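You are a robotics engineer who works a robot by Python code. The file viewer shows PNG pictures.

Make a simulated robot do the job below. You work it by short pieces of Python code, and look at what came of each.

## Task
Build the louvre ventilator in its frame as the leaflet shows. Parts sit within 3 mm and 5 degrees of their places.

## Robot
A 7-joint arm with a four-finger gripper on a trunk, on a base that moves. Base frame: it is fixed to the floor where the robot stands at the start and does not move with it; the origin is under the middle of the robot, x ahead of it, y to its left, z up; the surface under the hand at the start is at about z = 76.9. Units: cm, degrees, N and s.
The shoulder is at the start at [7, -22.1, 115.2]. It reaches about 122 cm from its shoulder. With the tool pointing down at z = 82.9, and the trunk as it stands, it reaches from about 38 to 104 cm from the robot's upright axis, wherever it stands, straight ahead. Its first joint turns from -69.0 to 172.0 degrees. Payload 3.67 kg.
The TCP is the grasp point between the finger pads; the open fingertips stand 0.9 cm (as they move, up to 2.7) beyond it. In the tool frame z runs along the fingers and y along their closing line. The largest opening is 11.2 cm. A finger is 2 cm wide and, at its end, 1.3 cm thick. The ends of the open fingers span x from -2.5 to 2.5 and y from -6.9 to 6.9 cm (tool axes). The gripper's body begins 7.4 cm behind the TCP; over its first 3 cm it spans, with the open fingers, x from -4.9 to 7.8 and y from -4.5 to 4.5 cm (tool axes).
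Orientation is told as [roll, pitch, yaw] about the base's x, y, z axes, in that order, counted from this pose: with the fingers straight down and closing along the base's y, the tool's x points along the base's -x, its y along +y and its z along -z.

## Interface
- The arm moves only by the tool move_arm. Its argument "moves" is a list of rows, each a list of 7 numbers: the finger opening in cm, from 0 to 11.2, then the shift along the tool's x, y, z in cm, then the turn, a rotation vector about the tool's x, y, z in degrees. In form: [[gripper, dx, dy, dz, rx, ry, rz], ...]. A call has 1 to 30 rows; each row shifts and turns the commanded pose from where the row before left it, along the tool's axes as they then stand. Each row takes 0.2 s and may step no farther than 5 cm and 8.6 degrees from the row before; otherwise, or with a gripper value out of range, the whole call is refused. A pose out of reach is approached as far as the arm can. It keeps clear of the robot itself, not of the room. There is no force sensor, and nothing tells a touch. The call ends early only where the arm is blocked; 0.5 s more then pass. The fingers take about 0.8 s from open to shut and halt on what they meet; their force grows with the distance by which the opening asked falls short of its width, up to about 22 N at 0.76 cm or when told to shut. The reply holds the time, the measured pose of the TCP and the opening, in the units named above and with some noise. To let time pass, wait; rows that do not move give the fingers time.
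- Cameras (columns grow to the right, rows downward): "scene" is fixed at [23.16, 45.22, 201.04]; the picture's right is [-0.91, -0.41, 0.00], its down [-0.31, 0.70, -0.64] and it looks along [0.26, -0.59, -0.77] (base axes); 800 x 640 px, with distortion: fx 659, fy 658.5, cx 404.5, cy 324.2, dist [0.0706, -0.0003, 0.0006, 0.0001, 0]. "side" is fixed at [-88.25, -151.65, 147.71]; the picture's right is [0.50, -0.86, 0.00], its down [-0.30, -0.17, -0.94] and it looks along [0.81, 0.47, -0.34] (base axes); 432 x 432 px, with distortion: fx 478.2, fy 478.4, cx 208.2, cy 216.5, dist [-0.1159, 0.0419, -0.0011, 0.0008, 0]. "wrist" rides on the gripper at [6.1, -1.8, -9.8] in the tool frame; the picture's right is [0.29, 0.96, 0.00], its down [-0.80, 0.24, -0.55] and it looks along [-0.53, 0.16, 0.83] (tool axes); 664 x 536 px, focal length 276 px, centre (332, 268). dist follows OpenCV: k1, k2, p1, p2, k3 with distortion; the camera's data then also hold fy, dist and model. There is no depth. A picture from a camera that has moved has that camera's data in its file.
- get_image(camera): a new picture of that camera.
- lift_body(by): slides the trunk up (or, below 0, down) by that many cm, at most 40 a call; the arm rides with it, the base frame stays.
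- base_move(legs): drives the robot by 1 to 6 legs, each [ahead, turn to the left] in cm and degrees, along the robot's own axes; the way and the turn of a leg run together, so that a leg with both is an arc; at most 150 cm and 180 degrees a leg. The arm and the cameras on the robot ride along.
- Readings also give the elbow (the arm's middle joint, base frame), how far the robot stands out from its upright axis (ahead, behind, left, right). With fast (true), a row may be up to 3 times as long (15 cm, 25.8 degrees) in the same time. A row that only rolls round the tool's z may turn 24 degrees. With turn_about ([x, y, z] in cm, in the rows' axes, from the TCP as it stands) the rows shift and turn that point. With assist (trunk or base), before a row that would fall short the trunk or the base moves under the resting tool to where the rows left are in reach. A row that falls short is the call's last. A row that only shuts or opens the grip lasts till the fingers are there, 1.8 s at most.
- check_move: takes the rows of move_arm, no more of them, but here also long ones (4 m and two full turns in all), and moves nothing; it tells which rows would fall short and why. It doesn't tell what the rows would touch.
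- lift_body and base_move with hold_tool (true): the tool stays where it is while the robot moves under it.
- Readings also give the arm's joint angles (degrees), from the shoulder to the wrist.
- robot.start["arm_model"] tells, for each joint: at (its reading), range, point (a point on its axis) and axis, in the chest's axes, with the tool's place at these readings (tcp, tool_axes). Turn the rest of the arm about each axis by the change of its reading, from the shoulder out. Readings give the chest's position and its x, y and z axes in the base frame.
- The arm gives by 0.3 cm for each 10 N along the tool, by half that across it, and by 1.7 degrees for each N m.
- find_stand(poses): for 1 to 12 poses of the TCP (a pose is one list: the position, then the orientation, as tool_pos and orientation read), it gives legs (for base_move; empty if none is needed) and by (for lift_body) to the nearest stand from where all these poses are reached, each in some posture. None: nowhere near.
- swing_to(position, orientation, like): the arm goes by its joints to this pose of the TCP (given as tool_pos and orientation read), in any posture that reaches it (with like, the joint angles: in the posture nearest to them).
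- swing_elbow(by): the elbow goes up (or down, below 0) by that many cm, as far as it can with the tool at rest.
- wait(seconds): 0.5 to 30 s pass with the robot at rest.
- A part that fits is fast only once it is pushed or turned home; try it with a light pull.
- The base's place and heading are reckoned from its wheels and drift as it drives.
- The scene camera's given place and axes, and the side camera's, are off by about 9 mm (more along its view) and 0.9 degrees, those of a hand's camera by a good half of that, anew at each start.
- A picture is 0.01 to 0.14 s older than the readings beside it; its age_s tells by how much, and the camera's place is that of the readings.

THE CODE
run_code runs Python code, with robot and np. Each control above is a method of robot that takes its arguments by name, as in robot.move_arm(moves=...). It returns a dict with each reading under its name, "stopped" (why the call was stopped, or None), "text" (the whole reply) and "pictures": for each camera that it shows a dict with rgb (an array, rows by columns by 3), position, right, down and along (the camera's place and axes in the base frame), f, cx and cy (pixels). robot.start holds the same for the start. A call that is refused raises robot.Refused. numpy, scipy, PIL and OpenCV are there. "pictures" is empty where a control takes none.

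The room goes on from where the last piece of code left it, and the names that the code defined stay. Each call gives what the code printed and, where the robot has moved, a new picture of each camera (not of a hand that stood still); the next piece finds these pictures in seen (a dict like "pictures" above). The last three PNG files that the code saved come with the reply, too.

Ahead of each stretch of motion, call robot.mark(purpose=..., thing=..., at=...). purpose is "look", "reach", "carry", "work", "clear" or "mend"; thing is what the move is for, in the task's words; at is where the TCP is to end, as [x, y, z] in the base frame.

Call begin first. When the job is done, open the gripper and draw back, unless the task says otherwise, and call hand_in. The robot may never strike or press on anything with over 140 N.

Request:
begin()

```text
The code runs in /workdir/runs/start0.
t: 0.0
tool_pos: [42.67, -59.71, 108.08]
orientation: [0.1, 0.0, 0.0]
gripper_width: 11.21
joint angles: [169.5, 11.8, -45.0, 123.4, -1.2, -40.8, -45.3]
elbow: [18.63, -35.36, 164.17]
trunk travel left (down, up): [-60.0, 24.0]
robot x, y, heading: [0.16, -0.06, 0.1]
stands out: [49.7, 28.0, 30.0, 67.6]
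chest position: [-0.03, -0.08, 115.22]
chest axes: [[1.0, 0.0, -0.0001], [0.0, 1.0, 0.0005], [0.0001, -0.0005, 1.0]]
at 0 s; pictures: scene, wrist, side
```

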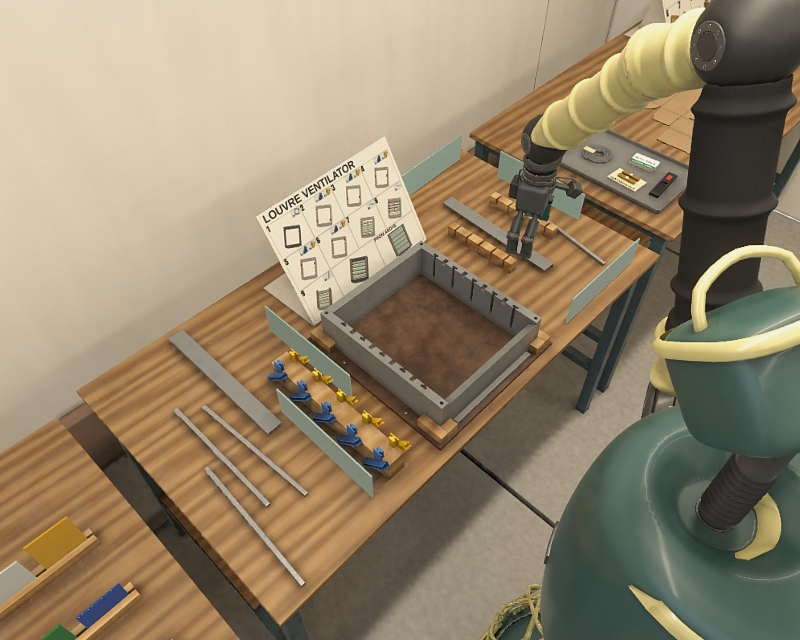

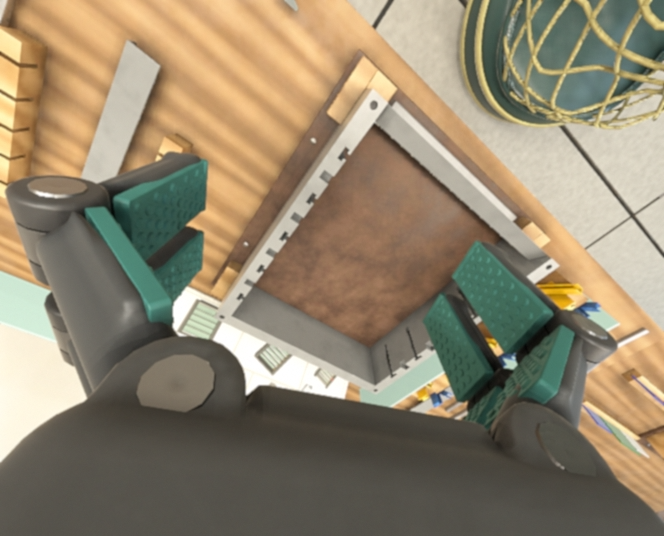

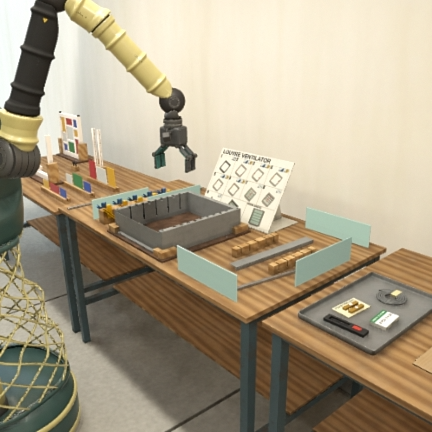

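```python
from PIL import Image
import cv2, os
print(os.getcwd())
print(robot.start.keys())
print(robot.start['arm_model'])
print(robot.start['text'])
P=robot.start['pictures']
for k,v in P.items():
    print(k,{a:(b if a!='rgb' else b.shape) for a,b in v.items()})
def crop(img,box,s,name,interp=Image.LANCZOS):
    im=Image.fromarray(img).crop(box)
    im=im.resize((int(im.width*s),int(im.height*s)),interp); im.save(name)
crop(P['scene']['rgb'],(245,125,445,335),6,'a.png')
crop(P['scene']['rgb'],(150,290,450,600),4,'b.png')
crop(P['scene']['rgb'],(390,120,670,350),4.5,'c.png')
```

```text
/workdir/runs/start0
dict_keys(['stopped', 'text', 't', 'tool_pos', 'orientation', 'gripper_width', 'joint angles', 'elbow', 'trunk travel left (down, up)', 'robot x, y, heading', 'stands out', 'chest position', 'chest axes', 'pictures', 'arm_model'])
{'at': [169.48, 11.84, -45.03, 123.42, -1.18, -40.81, -45.34], 'range': [[-66.0, 170.0], [-23.0, 147.0], [-147.0, 147.0], [2.0, 144.0], [-164.0, 164.0], [-115.0, 115.0], [-172.0, 172.0]], 'point': [[6.99, -13.56, 0.02], [6.99, -22.09, 0.02], [9.78, -25.29, 15.03], [18.72, -35.27, 49.07], [27.67, -44.44, 39.84], [42.67, -59.62, 15.15], [42.67, -59.63, 9.65]], 'axis': [[0.0, -1.0, 0.0005], [0.9832, -0.0001, -0.1825], [0.1786, -0.2047, 0.9624], [0.722, 0.6917, 0.0131], [0.4595, -0.4653, -0.7565], [-0.7112, -0.7029, 0.0003], [0.0001, -0.0006, -1.0]], 'slides': [False, False, False, False, False, False, False], 'tcp': [42.67, -59.64, -7.0], 'tool_axes': [[-1.0, 0.0, -0.0001], [0.0, 1.0, -0.0006], [0.0001, -0.0006, -1.0]]}
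t: 0.0
tool_pos: [42.67, -59.71, 108.08]
orientation: [0.1, 0.0, 0.0]
gripper_width: 11.21
joint angles: [169.5, 11.8, -45.0, 123.4, -1.2, -40.8, -45.3]
elbow: [18.63, -35.36, 164.17]
trunk travel left (down, up): [-60.0, 24.0]
robot x, y, heading: [0.16, -0.06, 0.1]
stands out: [49.7, 28.0, 30.0, 67.6]
chest position: [-0.03, -0.08, 115.22]
chest axes: [[1.0, 0.0, -0.0001], [0.0, 1.0, 0.0005], [0.0001, -0.0005, 1.0]]
scene {'position': array([ 23.16,  45.22, 201.04]), 'right': array([-0.9126, -0.4088,  0.    ]), 'down': array([-0.3134,  0.6997, -0.642 ]), 'along': array([ 0.2624, -0.5859, -0.7667]), 'f': 659.0, 'cx': 404.5, 'cy': 324.2, 'fy': 658.5, 'dist': array([ 0.0706, -0.0003,  0.0006,  0.0001,  0.    ]), 'model': 'radial', 'age_s': 0.112, 'rgb': (640, 800, 3)}
wrist {'position': array([ 36.65, -61.5 , 117.73]), 'right': array([-0.2876,  0.9577,  0.0015]), 'down': array([0.7978, 0.2387, 0.5536]), 'along': array([ 0.5299,  0.1604, -0.8328]), 'f': 275.9, 'cx': 332.0, 'cy': 268.0, 'age_s': 0.119, 'rgb': (536, 664, 3)}
side {'position': array([ -88.25, -151.65,  147.71]), 'right': array([ 0.5035, -0.864 ,  0.    ]), 'down': array([-0.2954, -0.1722, -0.9397]), 'along': array([ 0.8119,  0.4732, -0.3419]), 'f': 478.2, 'cx': 208.2, 'cy': 216.5, 'fy': 478.4, 'dist': array([-0.1159,  0.0419, -0.0011,  0.0008,  0.    ]), 'model': 'radial', 'age_s': 0.1, 'rgb': (432, 432, 3)}
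at 0 s; pictures: a.png, b.png, c.png
```

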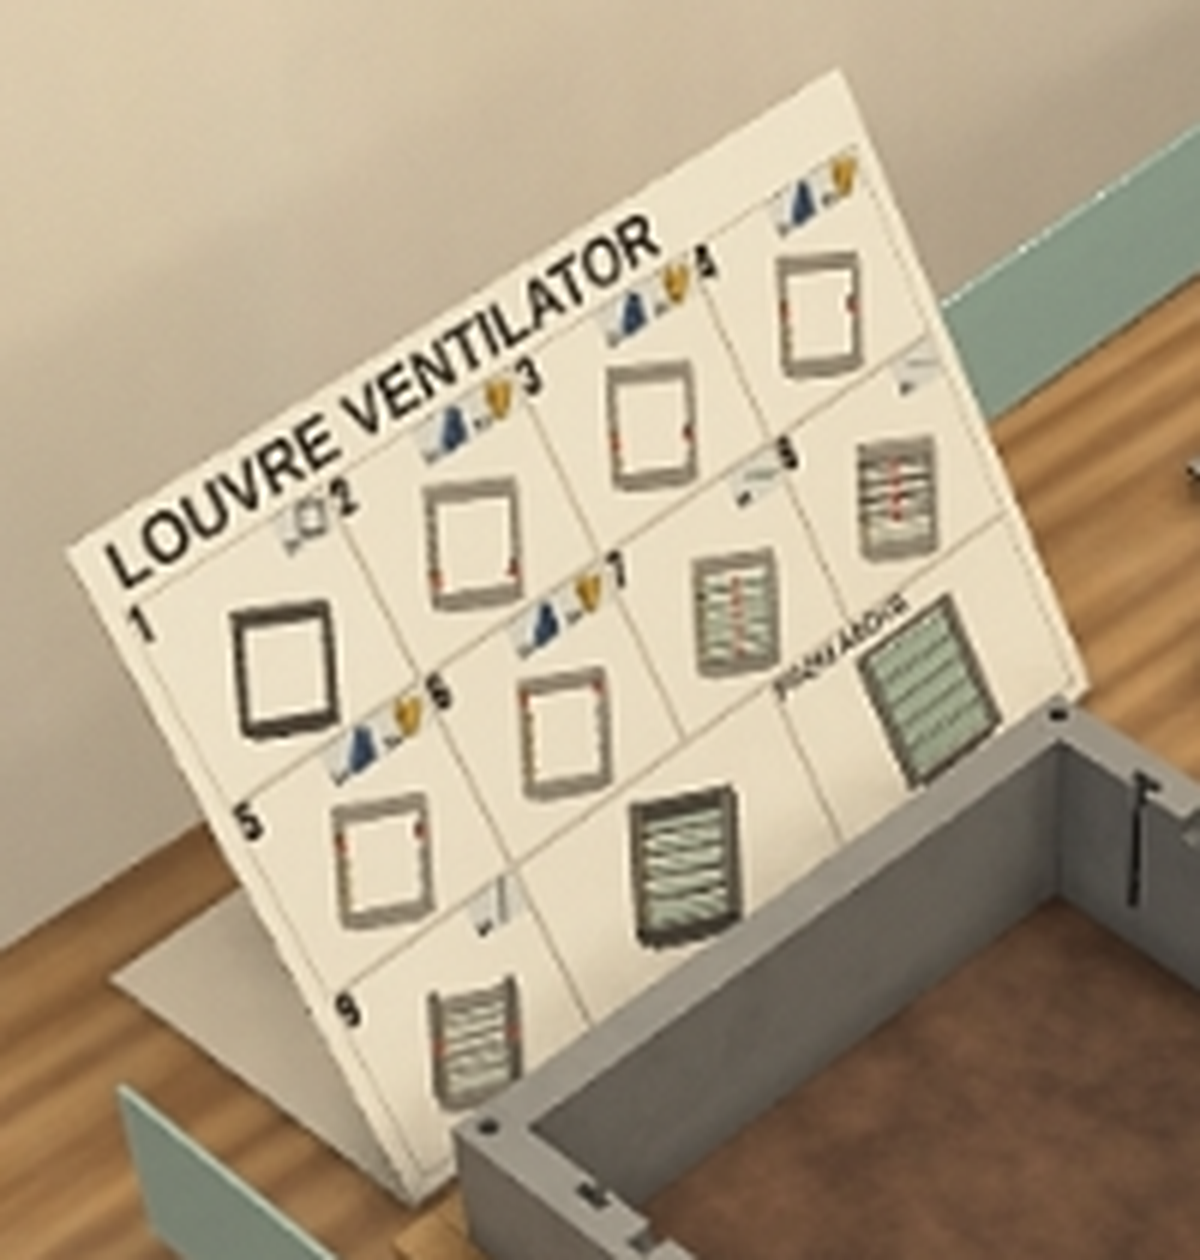

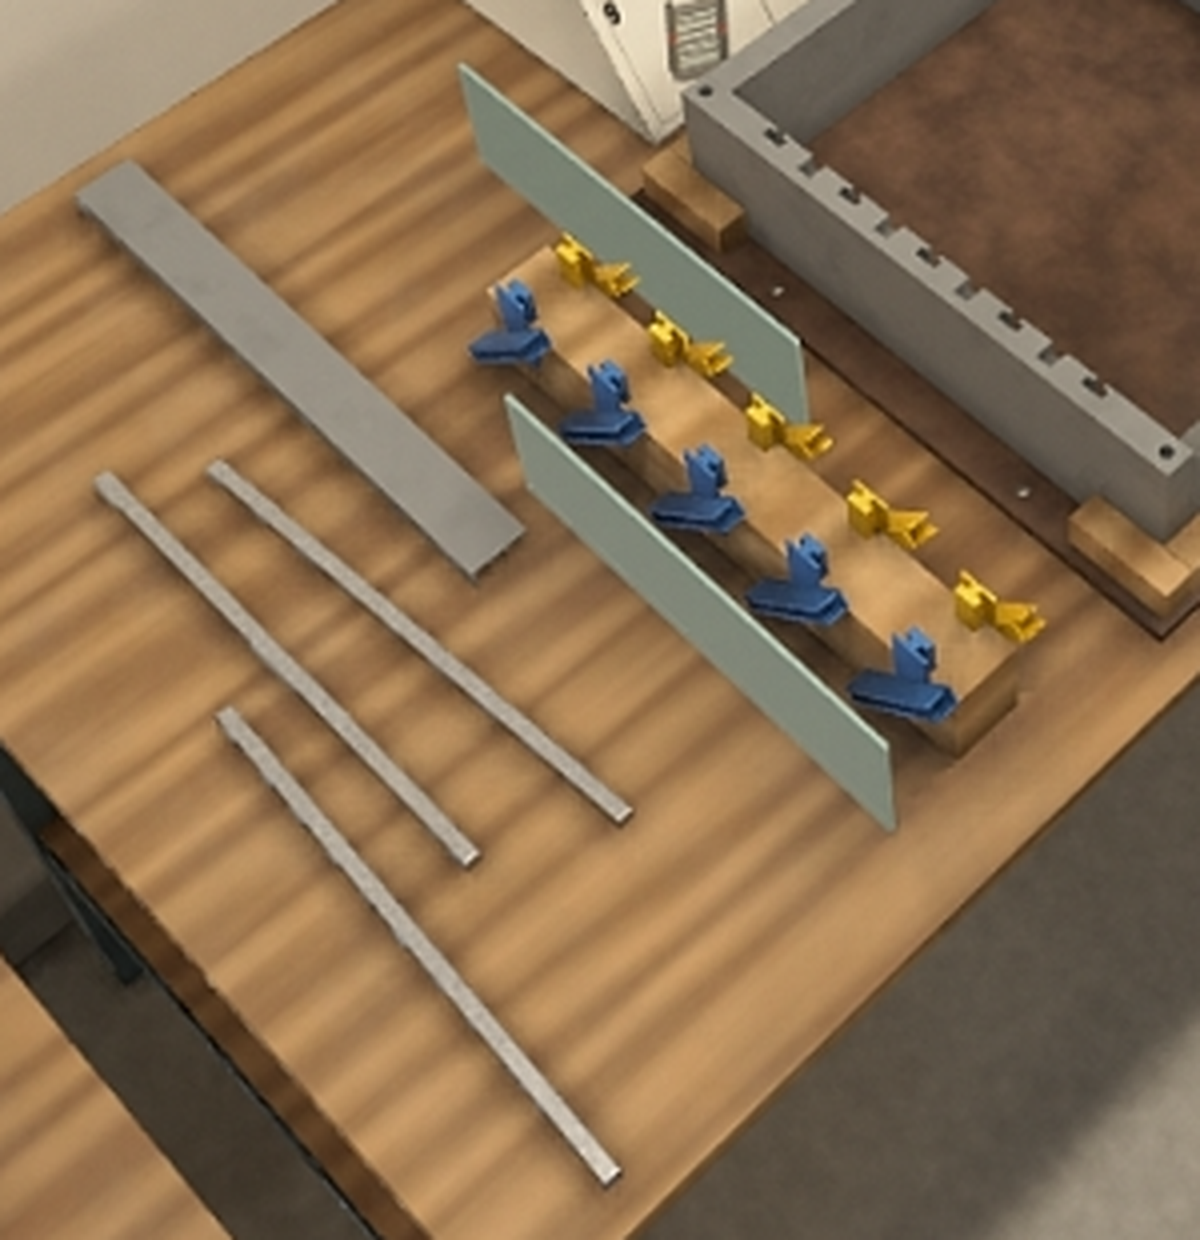

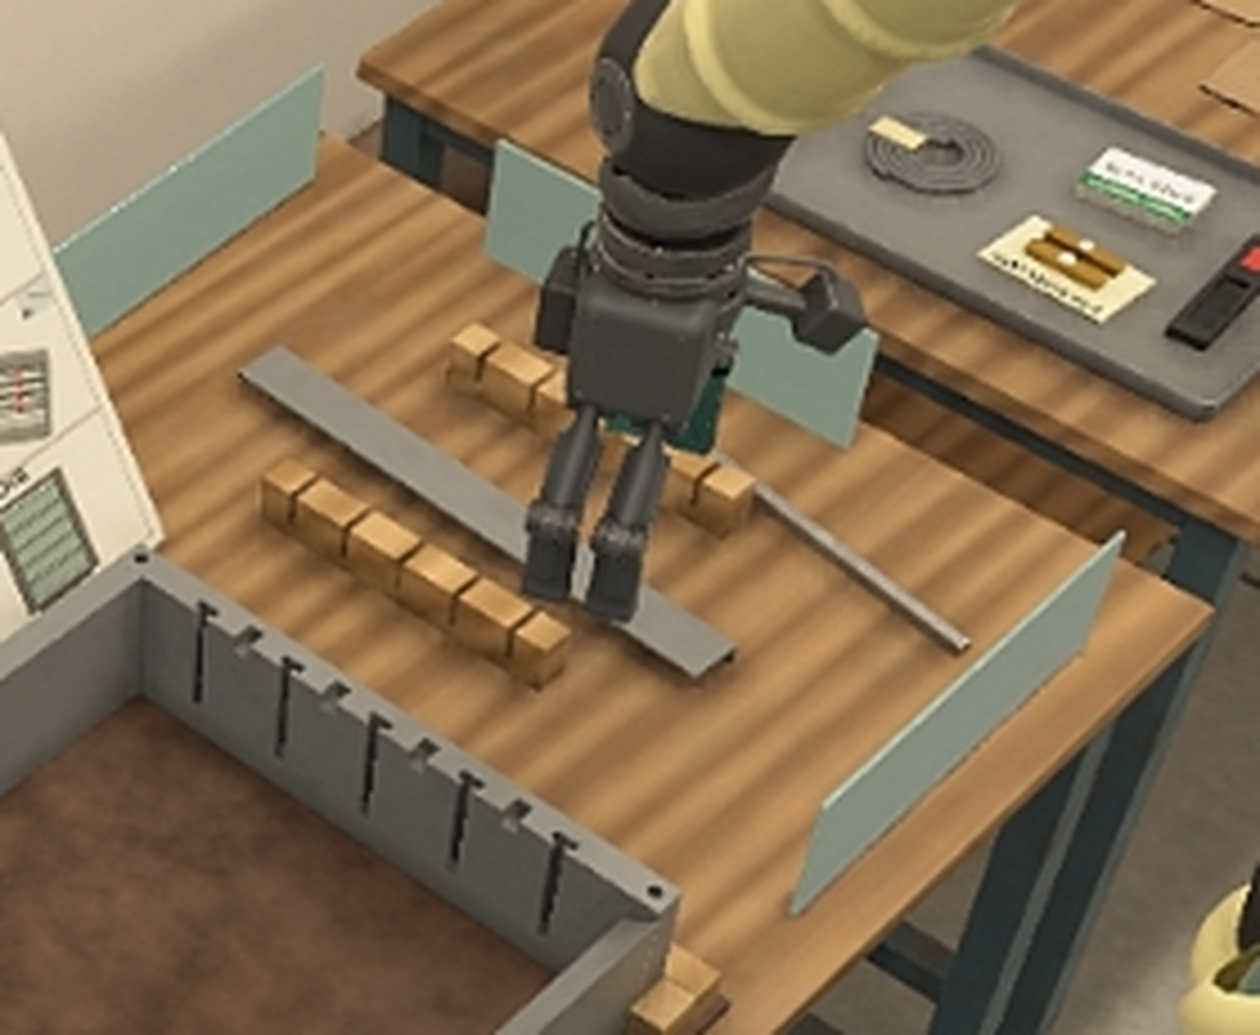

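```python
import time
from scipy.spatial.transform import Rotation as Rot
def grab(cam,n=1):
    acc=None
    for i in range(n):
        r=robot.get_image(camera=cam)
        p=r['pictures'][cam]
        acc=p['rgb'].astype(np.float32) if acc is None else acc+p['rgb']
    p=dict(p); p['rgb']=np.clip(acc/n+0.5,0,255).astype(np.uint8); p['r']={k:v for k,v in r.items() if k!='pictures'}
    return p
t0=time.time()
S0=grab('scene',8); D0=grab('side',8); W0=grab('wrist',4)
print(time.time()-t0, S0['r'])
crop(D0['rgb'],(80,130,390,320),4.5,'a.png')
crop(W0['rgb'],(0,0,664,536),2,'b.png')
crop(S0['rgb'],(260,335,425,485),8,'c.png')
```

```text
14.127532482147217 {'stopped': None, 'text': 'taken', 'taken': ''}
at 0 s; pictures: a.png, b.png, c.png
```

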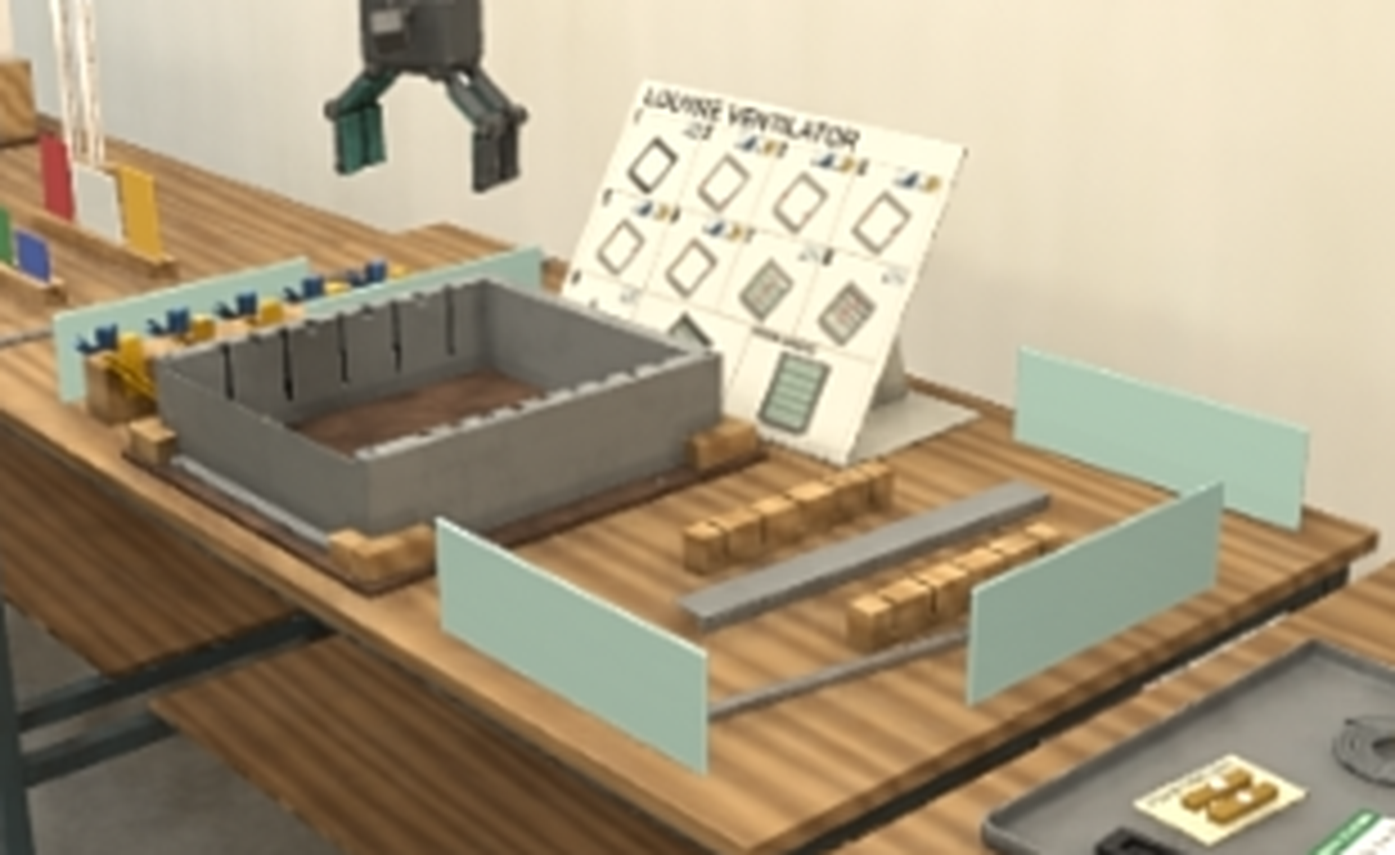

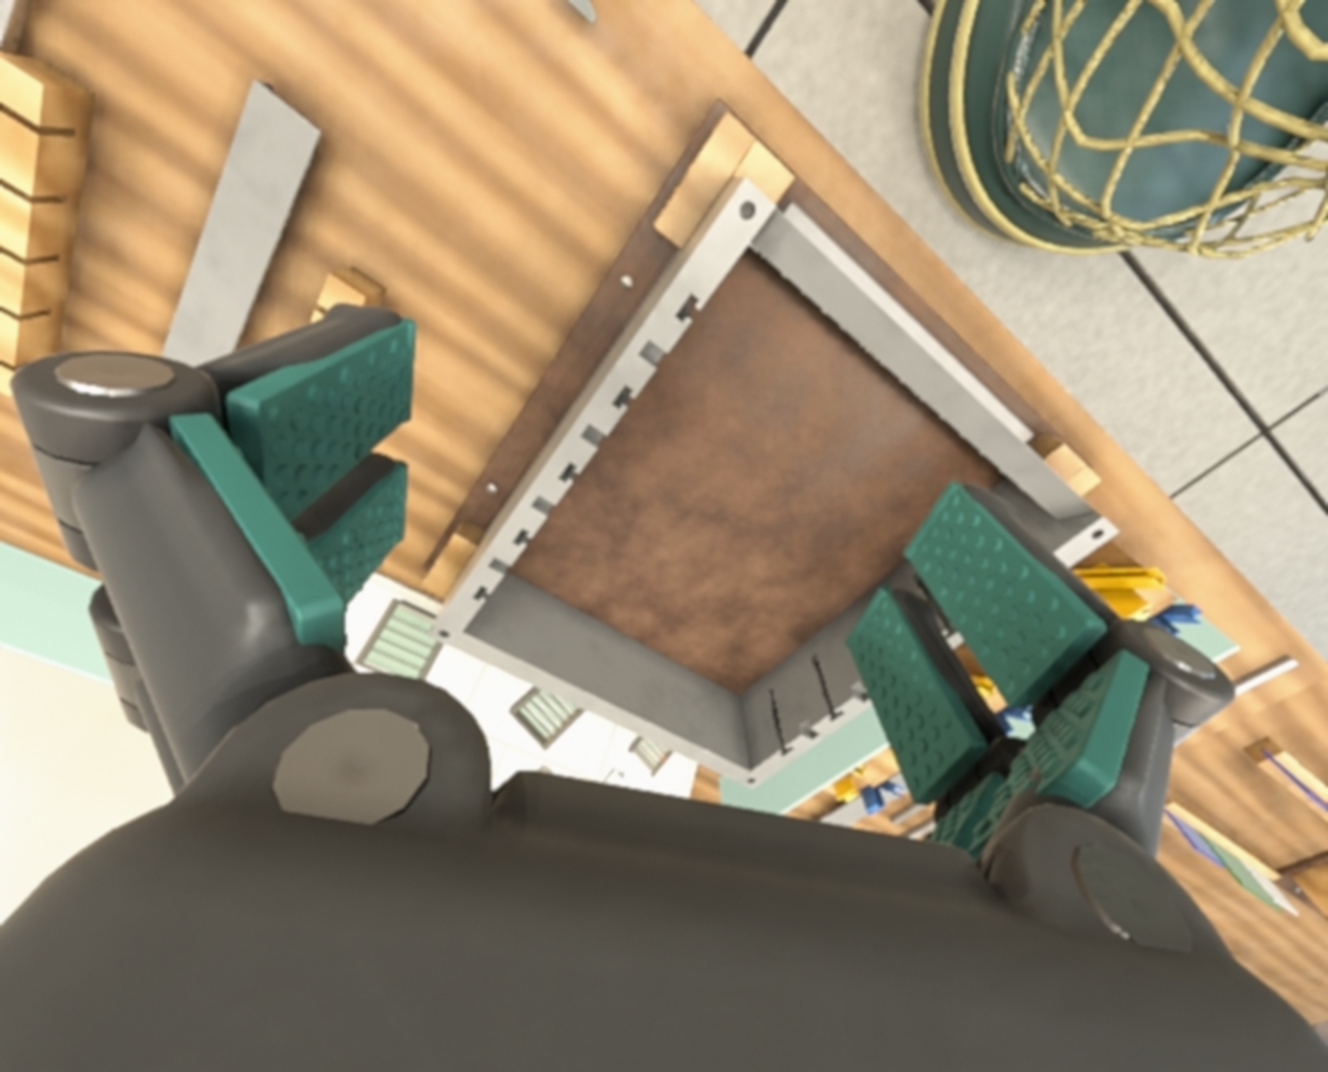

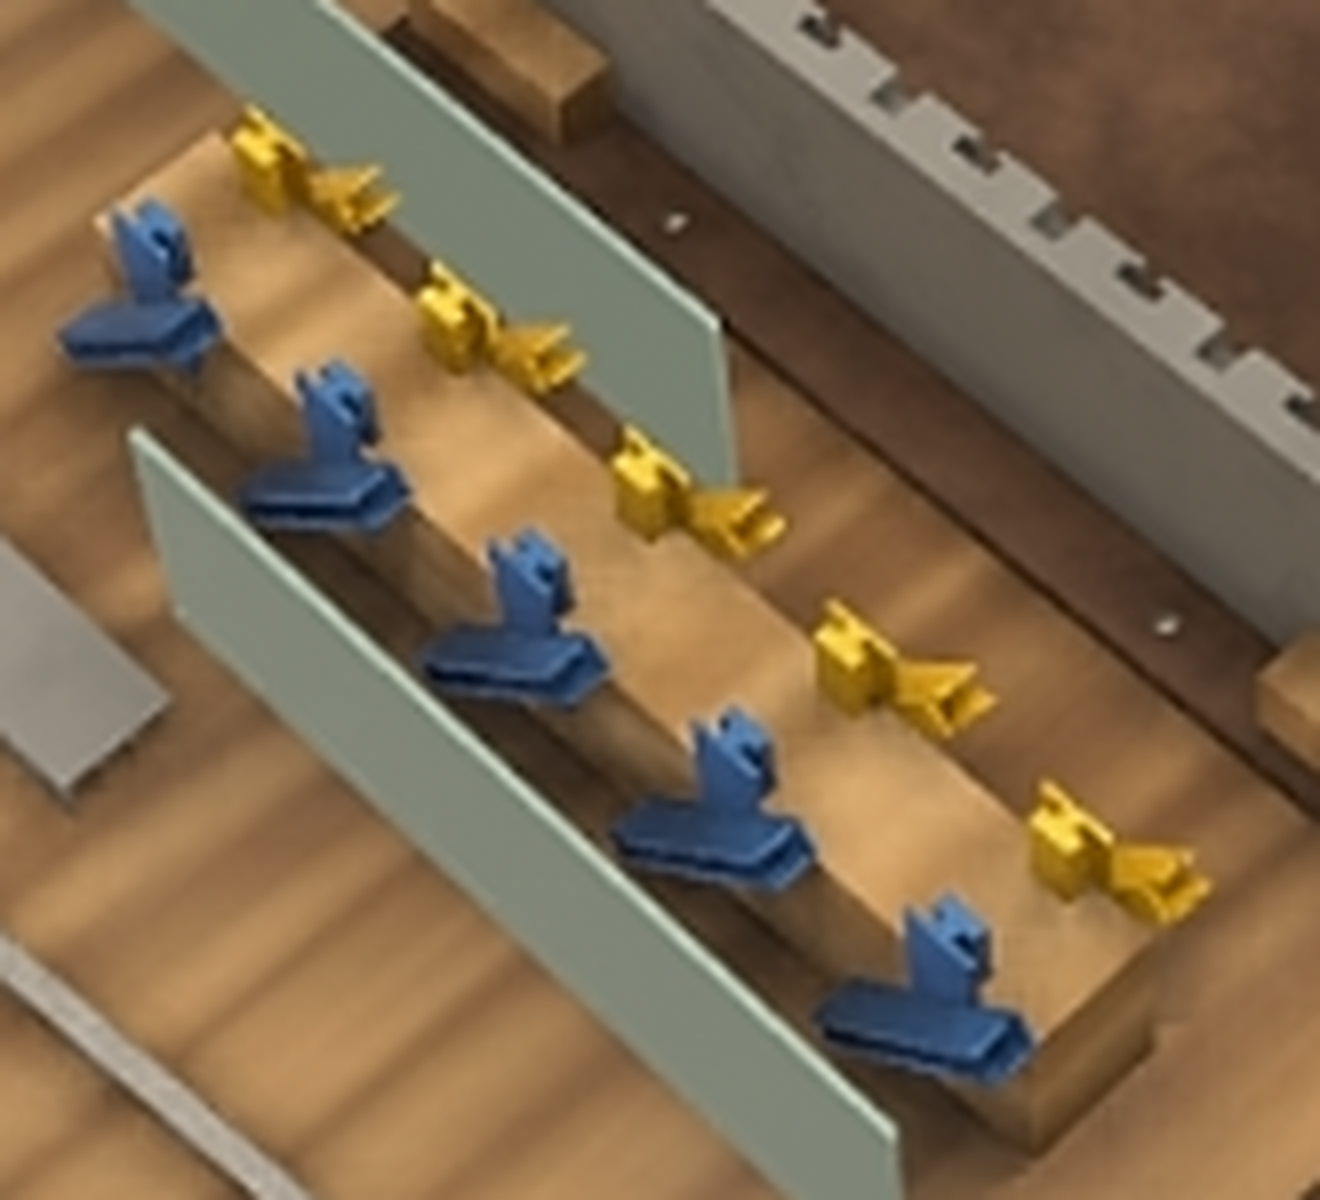

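```python
from scipy.optimize import least_squares
def camR(p): return np.array([p['right'],p['down'],p['along']],float)
def Kof(p): return np.array([[p['f'],0,p['cx']],[0,p.get('fy',p['f']),p['cy']],[0,0,1.]])
def ray(p,uv):
    uv=np.array(uv,float).reshape(-1,1,2)
    d=p.get('dist',None)
    xy=cv2.undistortPoints(uv,Kof(p),None if d is None else np.array(d,float)).reshape(-1,2)
    v=np.c_[xy,np.ones(len(xy))]@camR(p)
    return v/np.linalg.norm(v,axis=1,keepdims=True)
def proj(p,X):
    X=np.array(X,float).reshape(-1,3)
    c=(X-p['position'])@camR(p).T
    x=c[:,0]/c[:,2]; y=c[:,1]/c[:,2]
    d=p.get('dist',None)
    if d is not None:
        r2=x*x+y*y; k=1+d[0]*r2+d[1]*r2*r2+d[4]*r2**3
        x,y=x*k+2*d[2]*x*y+d[3]*(r2+2*x*x), y*k+d[2]*(r2+2*y*y)+2*d[3]*x*y
    return np.c_[p['f']*x+p['cx'],p.get('fy',p['f'])*y+p['cy']]
def onz(p,uv,z):
    d=ray(p,uv); t=(z-p['position'][2])/d[:,2]
    return p['position']+d*t[:,None]
def tri(obs):
    A=np.zeros((3,3));b=np.zeros(3)
    for p,uv in obs:
        d=ray(p,uv)[0]; M=np.eye(3)-np.outer(d,d); A+=M; b+=M@p['position']
    X=np.linalg.solve(A,b)
    return X,[np.round(proj(p,X)[0]-uv,1) for p,uv in obs]
np.set_printoptions(precision=2,suppress=True,linewidth=160)
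hs={'NL':(442,403),'FL':(326.5,312.7),'FR':(421.3,244.2),'NR':(535.5,318.2)}
hw={'NR':(373.8,104.7),'FR':(222,317),'FL':(375.5,390),'NL':(549,267)}
hd={'NL':(80+165/4.5,130+355/4.5),'NR':(80+368/4.5,130+458/4.5),'FR':(80+708/4.5,130+353/4.5),'FL':(80+482/4.5,130+281/4.5)}
for k in hs:
    print(k,tri([(S0,hs[k]),(W0,hw[k])]),tri([(S0,hs[k]),(D0,hd[k])]))
for k in hs: print(k,onz(S0,hs[k],86),onz(W0,hw[k],86))
# table corners
print(onz(S0,[(78,391),(281,621),(659,254)],76.9))
```

```text
NL (array([ 47.46, -26.71,  85.85]), [array([-2.7, -1.7]), array([ 2.7, -4.2])]) (array([ 48.12, -28.42,  84.69]), [array([-2.7, -5.9]), array([-2.9,  1.9])])
FL (array([ 80.94, -39.01,  86.  ]), [array([-1.1, -2.3]), array([ 1.6, -2.7])]) (array([ 82.08, -40.65,  84.44]), [array([-1.4, -4.2]), array([-1.7,  1.6])])
FR (array([ 69.74, -68.87,  86.24]), [array([-0.5, -1.7]), array([ 2.3, -2.3])]) (array([ 70.92, -71.05,  85.19]), [array([-1.4, -5.4]), array([-2.5,  2.6])])
NR (array([ 36.51, -56.99,  85.5 ]), [array([-2.3, -0.6]), array([ 1.5, -6.1])]) (array([ 36.9 , -58.79,  84.88]), [array([-2. , -4.8]), array([-2.8,  2.1])])
NL [[ 46.77 -26.46  86.  ]] [[ 48.1  -26.76  86.  ]]
FL [[ 80.38 -38.49  86.  ]] [[ 81.85 -38.99  86.  ]]
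FR [[ 69.46 -68.56  86.  ]] [[ 70.59 -69.23  86.  ]]
NR [[ 35.91 -56.58  86.  ]] [[ 37.04 -57.01  86.  ]]
[[124.13  -2.18  76.9 ]
 [ 57.61  21.55  76.9 ]
 [ 13.73 -99.69  76.9 ]]
at 0 s; pictures: none, as the robot has not moved
```

```python
TH=np.radians(-20.1)
EA=np.array([np.cos(TH),np.sin(TH),0]); EL=np.array([-np.sin(TH),np.cos(TH),0]); EZ=np.array([0,0,1.])
O=np.array([58.9,-47.9,0])
RT=np.array([EA,EL,EZ]).T   # table->base
def T2B(x): return O+np.array(x,float)@RT.T
def B2T(x): return (np.array(x,float)-O)@RT
def ortho(p,z,a0,a1,l0,l1,s,name=None,grid=5):
    # picture: up = +a, left = +l
    H=int((a1-a0)*s);W=int((l1-l0)*s)
    aa=a1-(np.arange(H)+.5)/s; ll=l1-(np.arange(W)+.5)/s
    A,L=np.meshgrid(aa,ll,indexing='ij')
    X=T2B(np.stack([A,L,np.full_like(A,z)],-1).reshape(-1,3))
    uv=proj(p,X); dep=(X-p['position'])@p['along']; uv[dep<=0]=-10
    uv=uv.reshape(H,W,2).astype(np.float32)
    im=cv2.remap(p['rgb'],uv[...,0],uv[...,1],cv2.INTER_CUBIC)
    if grid:
        ov=im.copy()
        for a in np.arange(np.ceil(a0/grid)*grid,a1,grid):
            y=int(round((a1-a)*s-.5)); cv2.line(ov,(0,y),(W,y),(255,255,255),1)
        for l in np.arange(np.ceil(l0/grid)*grid,l1,grid):
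            x=int(round((l1-l)*s-.5)); cv2.line(ov,(x,0),(x,H),(255,255,255),1)
        im=cv2.addWeighted(im,.72,ov,.28,0)
        for a in np.arange(np.ceil(a0/grid)*grid,a1,grid):
            cv2.putText(im,'%g'%round(a,2),(2,int((a1-a)*s)-2),0,.42,(255,0,0),1,cv2.LINE_AA)
        for l in np.arange(np.ceil(l0/grid)*grid,l1,grid):
            cv2.putText(im,'%g'%round(l,2),(int((l1-l)*s)+2,12),0,.42,(255,0,0),1,cv2.LINE_AA)
    if name: Image.fromarray(im).save(name)
    return im
ortho(S0,76.9,-35,55,-80,75,10,'a.png')
src=np.float32([(245+68/6,125+548/6),(245+838/6,125+68/6),(245+1090/6,125+690/6),(245+415/6,125+1208/6)])-0.5
dst=np.float32([(0,0),(1400,0),(1400,1100),(0,1100)])
Hm=cv2.getPerspectiveTransform(src,dst)
Image.fromarray(cv2.warpPerspective(S0['rgb'],Hm,(1400,1100),flags=cv2.INTER_LANCZOS4)).save('b.png')
for s,d in zip(src,[(80+642/4.5,130+80/4.5),(80+966/4.5,130+150/4.5),(80+845/4.5,130+467/4.5)]):
    X,e=tri([(S0,s),(D0,d)]); print(B2T(X),e)
print(B2T([0,0,0]),B2T([7,-22.1,115.2]),B2T(robot.start['tool_pos']))
```

```text
[ 40.59  15.2  101.53] [array([-1.2, -4.5]), array([-1.4,  1.8])]
[ 41.56 -27.1  101.9 ] [array([-0.7, -4.5]), array([-1.7,  2.3])]
[ 26.58 -27.64  75.57] [array([-1.4, -5.2]), array([-2.7,  2.7])]
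[-71.77  24.74   0.  ] [-57.61   6.39 115.2 ] [-11.18 -16.67 108.08]
at 0 s; pictures: a.png, b.png
```

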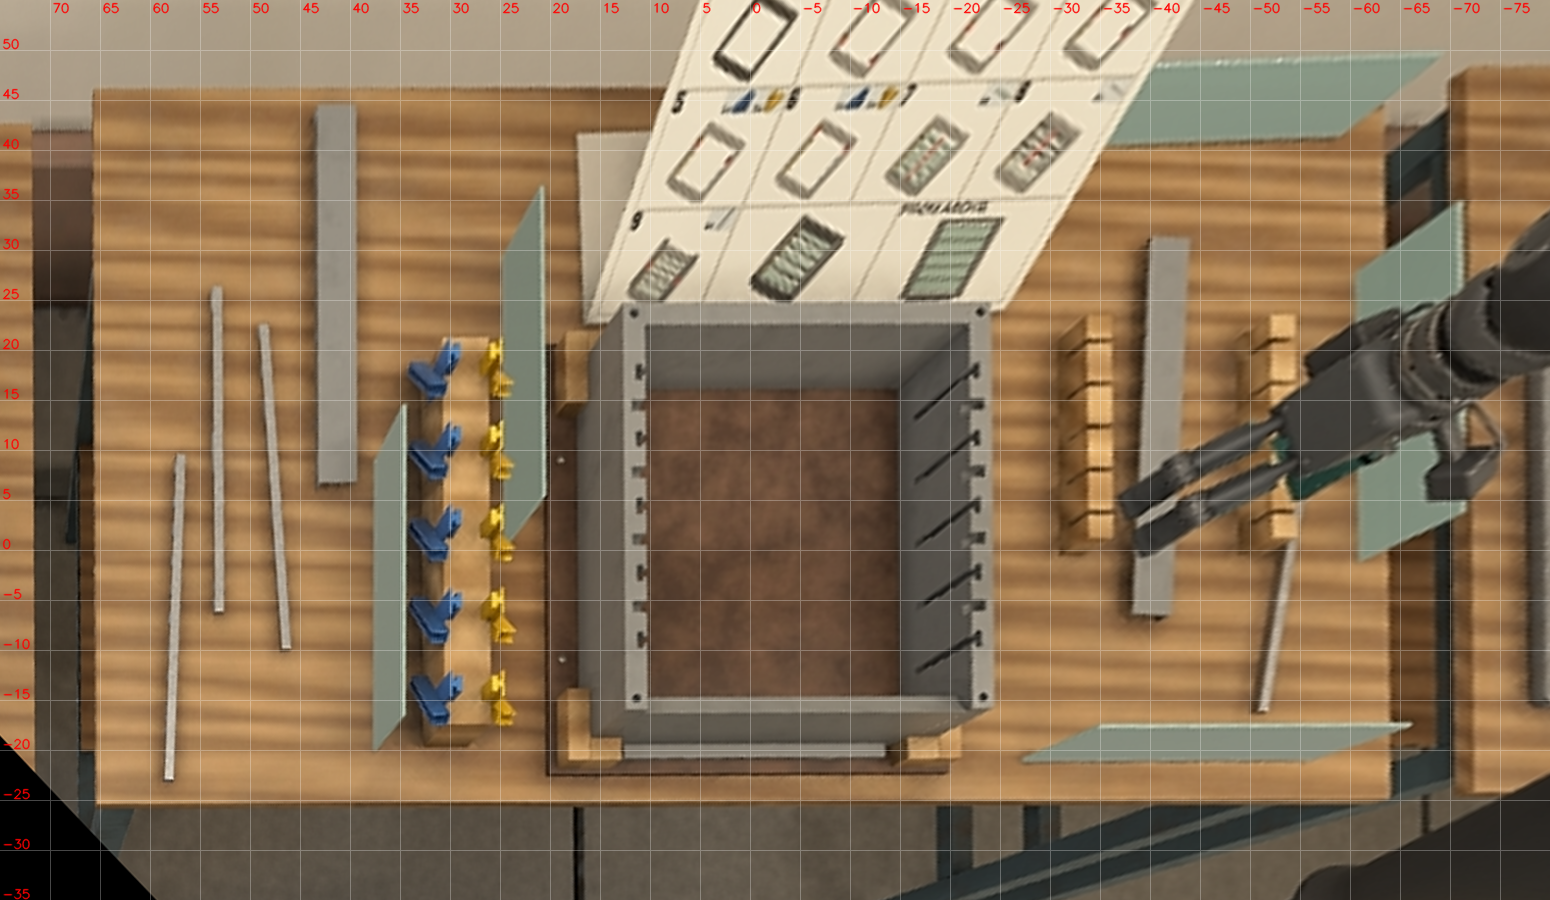

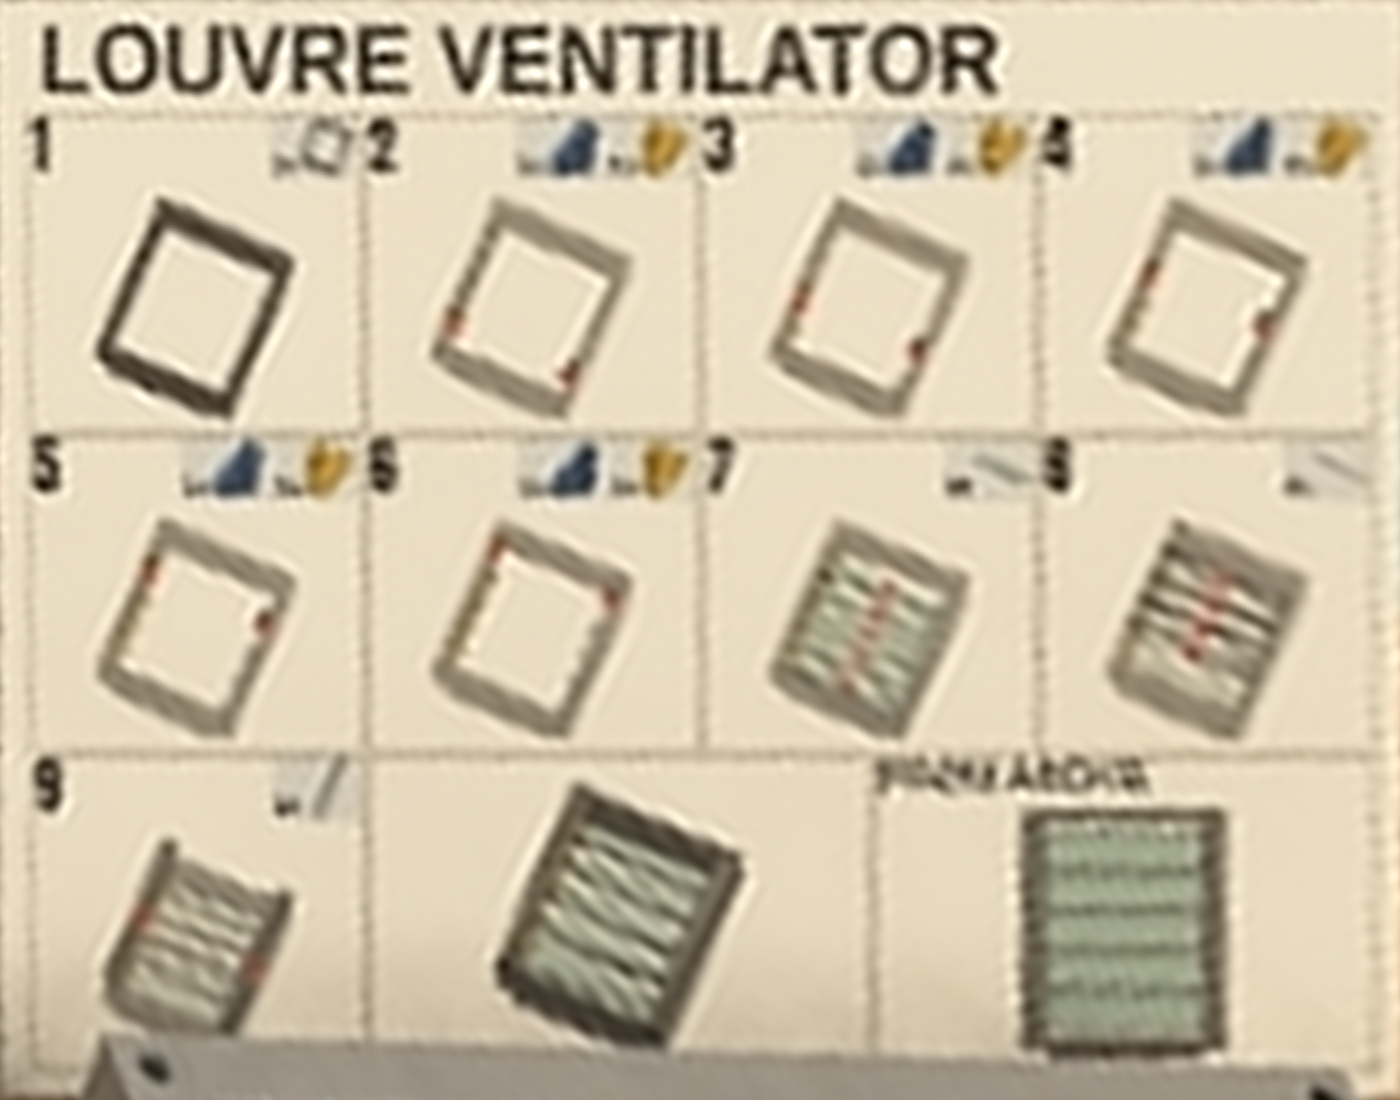

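```python
AM=robot.start['arm_model']
Q0=np.array(AM['at']);QR=np.array(AM['range']);JP=np.array(AM['point']);JA=np.array(AM['axis']);JA/=np.linalg.norm(JA,axis=1,keepdims=True)
def fk(q):
    R=np.eye(3);t=np.zeros(3);el=None
    for i in range(7):
        Ri=Rot.from_rotvec(JA[i]*np.radians(q[i]-Q0[i])).as_matrix()
        if i==3: el=R@JP[3]+t
        t=R@(JP[i]-Ri@JP[i])+t; R=R@Ri
    return R@np.array(AM['tcp'])+t, R@np.array(AM['tool_axes']).T, el
R0=np.diag([-1.,1,-1])
def o2R(o): return Rot.from_euler('xyz',o,degrees=True).as_matrix()@R0
def R2o(R): return Rot.from_matrix(R@R0.T).as_euler('xyz',degrees=True)
def TR(yaw,tilt=0,tiltdir=0):
    # tool orientation (base axes): yaw about z counted from the table's a axis, then fingers tilted by tilt toward table direction tiltdir
    Ry=Rot.from_euler('z',yaw,degrees=True).as_matrix()
    d=np.radians(tiltdir); ax=np.array([np.sin(d),-np.cos(d),0])
    return RT@Rot.from_rotvec(ax*np.radians(tilt)).as_matrix()@Ry@R0
def ik(p,R,q0,chest,head):
    Rc=Rot.from_euler('z',head,degrees=True).as_matrix()
    pl=Rc.T@(p-chest); Rl=Rc.T@R
    def f(q):
        a,b,_=fk(q)
        return np.r_[a-pl,Rot.from_matrix(b@Rl.T).as_rotvec()*30,(q-q0)*0.002]
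    s=least_squares(f,np.clip(q0,QR[:,0]+1,QR[:,1]-1),bounds=(QR[:,0],QR[:,1]))
    return s.x,np.linalg.norm(s.fun[:6])
poses={'B3':([41,-44,85],TR(-90)),'B4':([13,-61,85],TR(0)),'B5':([-21,-41,85],TR(-90)),'B1':([-5,38,85],TR(0)),'B2':([15,25,85],TR(0)),
'bar':([-7,57.5,80],TR(0)),'cap':([25,41,80],TR(0)),'s1R':([-12,-15,88],TR(0)),'s1L':([-12,15,88],TR(0)),'s1R90':([-12,-15,88],TR(-90)),'s1Rm90':([-12,-15,88],TR(90)),
'bl1':([-16,0,87],TR(-90,40)),'bl1b':([-16,0,87],TR(90,40)),'bl5':([10,0,87],TR(90,40))}
for (ra,rl,hd_) in [(-71.8,24.7,0),(-60,14,0),(-60,8,-10),(-60,5,10)]:
    ch=T2B([ra,rl,115.2]); print('stand',ra,rl,hd_,ch)
    for k,(p,R) in poses.items():
        q,e=ik(T2B(p),R,Q0,ch,hd_); print('  ',k,np.round(q),round(e,2))
print(robot.find_stand(poses=[list(T2B(p))+list(R2o(R)) for k,(p,R) in list(poses.items())[:12]]))
```

```text
stand -71.8 24.7 0 [ -0.04  -0.03 115.2 ]
   B3 [ 88.  45. -37.   8.  40. -72.  60.] 8.72
   B4 [112.  60. -27.  33.   8. -68. -46.] 0.0
   B5 [149.  36. -66. 114.  38. -27.   5.] 0.0
   B1 [137. -21.  -2. 112.  38. -28.  -1.] 0.0
   B2 [125.  -7. -16.  91.  28. -39.  -6.] 0.0
   bar [128. -23.  13.  95.   7. -30.  40.] 0.0
   cap [109. -12. -18.  59.  26. -53.   9.] 0.0
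   s1R [151.  23. -40. 128.  10. -16. -34.] 0.0
   s1L [145.  -1. -11. 133.  29. -14. -17.] 0.0
   s1R90 [142.  13. -45. 128.  51. -24.  19.] 0.0
   s1Rm90 [160.  32. -37. 128. -35. -20. -82.] 0.0
   bl1 [159.  51. -22. 144.  17.  41.  38.] 7.15
   bl1b [127.  -3. -37. 144. -35.  55. -51.] 7.15
   bl5 [136.  12. -24. 122. -20.  29. -71.] 0.0
stand -60 14 0 [  7.37 -14.13 115.2 ]
   B3 [107.  35. -36.  43.  28. -65.  55.] 0.0
   B4 [145.  50. -47.  79.  -1. -43. -43.] 0.0
   B5 [163.  34. -72. 135.  41. -10.  -6.] 0.0
   B1 [142. -23.  16. 116.  19. -22.  29.] 0.0
   B2 [132. -18.  -8. 103.  34. -33.  -1.] 0.0
   bar [126. -23.  30.  93. -22. -33.  75.] 0.0
   cap [116. -23. -12.  72.  29. -47.  15.] 0.0
   s1R [153.  18. -33. 144.  11.  -6. -28.] 1.78
   s1L [149.  -9.   6. 142.  39.  -7.  -8.] 0.0
   s1R90 [146.   8. -37. 144.  67. -15.   8.] 1.78
   s1Rm90 [157.  23. -32. 144. -42.  -8. -67.] 1.78
   bl1 [ 56.  63. 102. 144.  39. 106.   9.] 17.05
   bl1b [  61.   63.   97.  144.   40.  105. -169.] 17.05
   bl5 [136.  -5. -18. 137.  -9.  39. -65.] 0.0
stand -60 8 -10 [  5.3  -19.77 115.2 ]
   B3 [104.  19. -32.  42.  30. -66.  60.] 0.0
   B4 [134.  36. -33.  84.   4. -40. -41.] 0.0
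   B5 [155.  27. -49. 140.  46.  -4.  -0.] 0.0
   B1 [136. -23.  32. 104. -14. -29.  60.] 0.0
   B2 [131. -23.   5.  92.  18. -37.  17.] 0.0
   bar [110. -23.  51.  77. -54. -53.  91.] 0.0
   cap [109. -23.  11.  54.  -4. -54.  38.] 0.0
   s1R [149.   6. -13. 144.  21.  -5. -24.] 0.31
   s1L [152. -23.  19. 133.  40. -16.  -1.] 0.0
   s1R90 [147.  -3. -17. 144.  69. -13.  20.] 0.31
   s1Rm90 [150.   9. -11. 144. -27.  -5. -68.] 0.31
   bl1 [ 68.  41.  88. 144.  37. 115.  18.] 11.29
   bl1b [  73.   40.   83.  144.   40.  113. -158.] 11.28
   bl5 [138. -21.  -6. 131.  -5.  32. -58.] 0.0
stand -60 5 10 [  4.27 -22.58 115.2 ]
   B3 [116.  36. -43.  59.  30. -57.  53.] 0.0
   B4 [157.  49. -62.  90.   1. -36. -43.] 0.0
   B5 [154.  33. -79. 144.  91. -19. -51.] 0.0
   B1 [140. -23.  11. 112.  24. -25.  32.] 0.0
   B2 [130. -15. -12. 102.  35. -34.   3.] 0.0
   bar [124. -23.  22.  86. -11. -36.  70.] 0.0
   cap [113. -19. -17.  70.  31. -49.  19.] 0.0
   s1R [152.  18. -34. 144.  13. -10. -20.] 5.2
   s1L [149. -11.   5. 141.  44. -10.  -3.] 0.0
   s1R90 [137.  -1. -43. 144.  74. -30.  12.] 5.21
   s1Rm90 [159.  28. -31. 144. -51. -15. -48.] 5.2
   bl1 [ 82.  46.  69. 144.  49. 115.  45.] 15.95
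   bl1b [  82.   46.   69.  144.   49.  115. -135.] 15.94
   bl5 [135.  -8. -20. 140.  -3.  39. -59.] 0.0
{'stopped': None, 'text': 'legs: [[0.0, -33.7], [27.04, 0.0], [0.0, 48.7]]\nby: -50.0', 'legs': [[0.0, -33.7], [27.04, 0.0], [0.0, 48.7]], 'by': -50.0, 'pictures': {}}
at 0 s; pictures: scene, wrist, side
```

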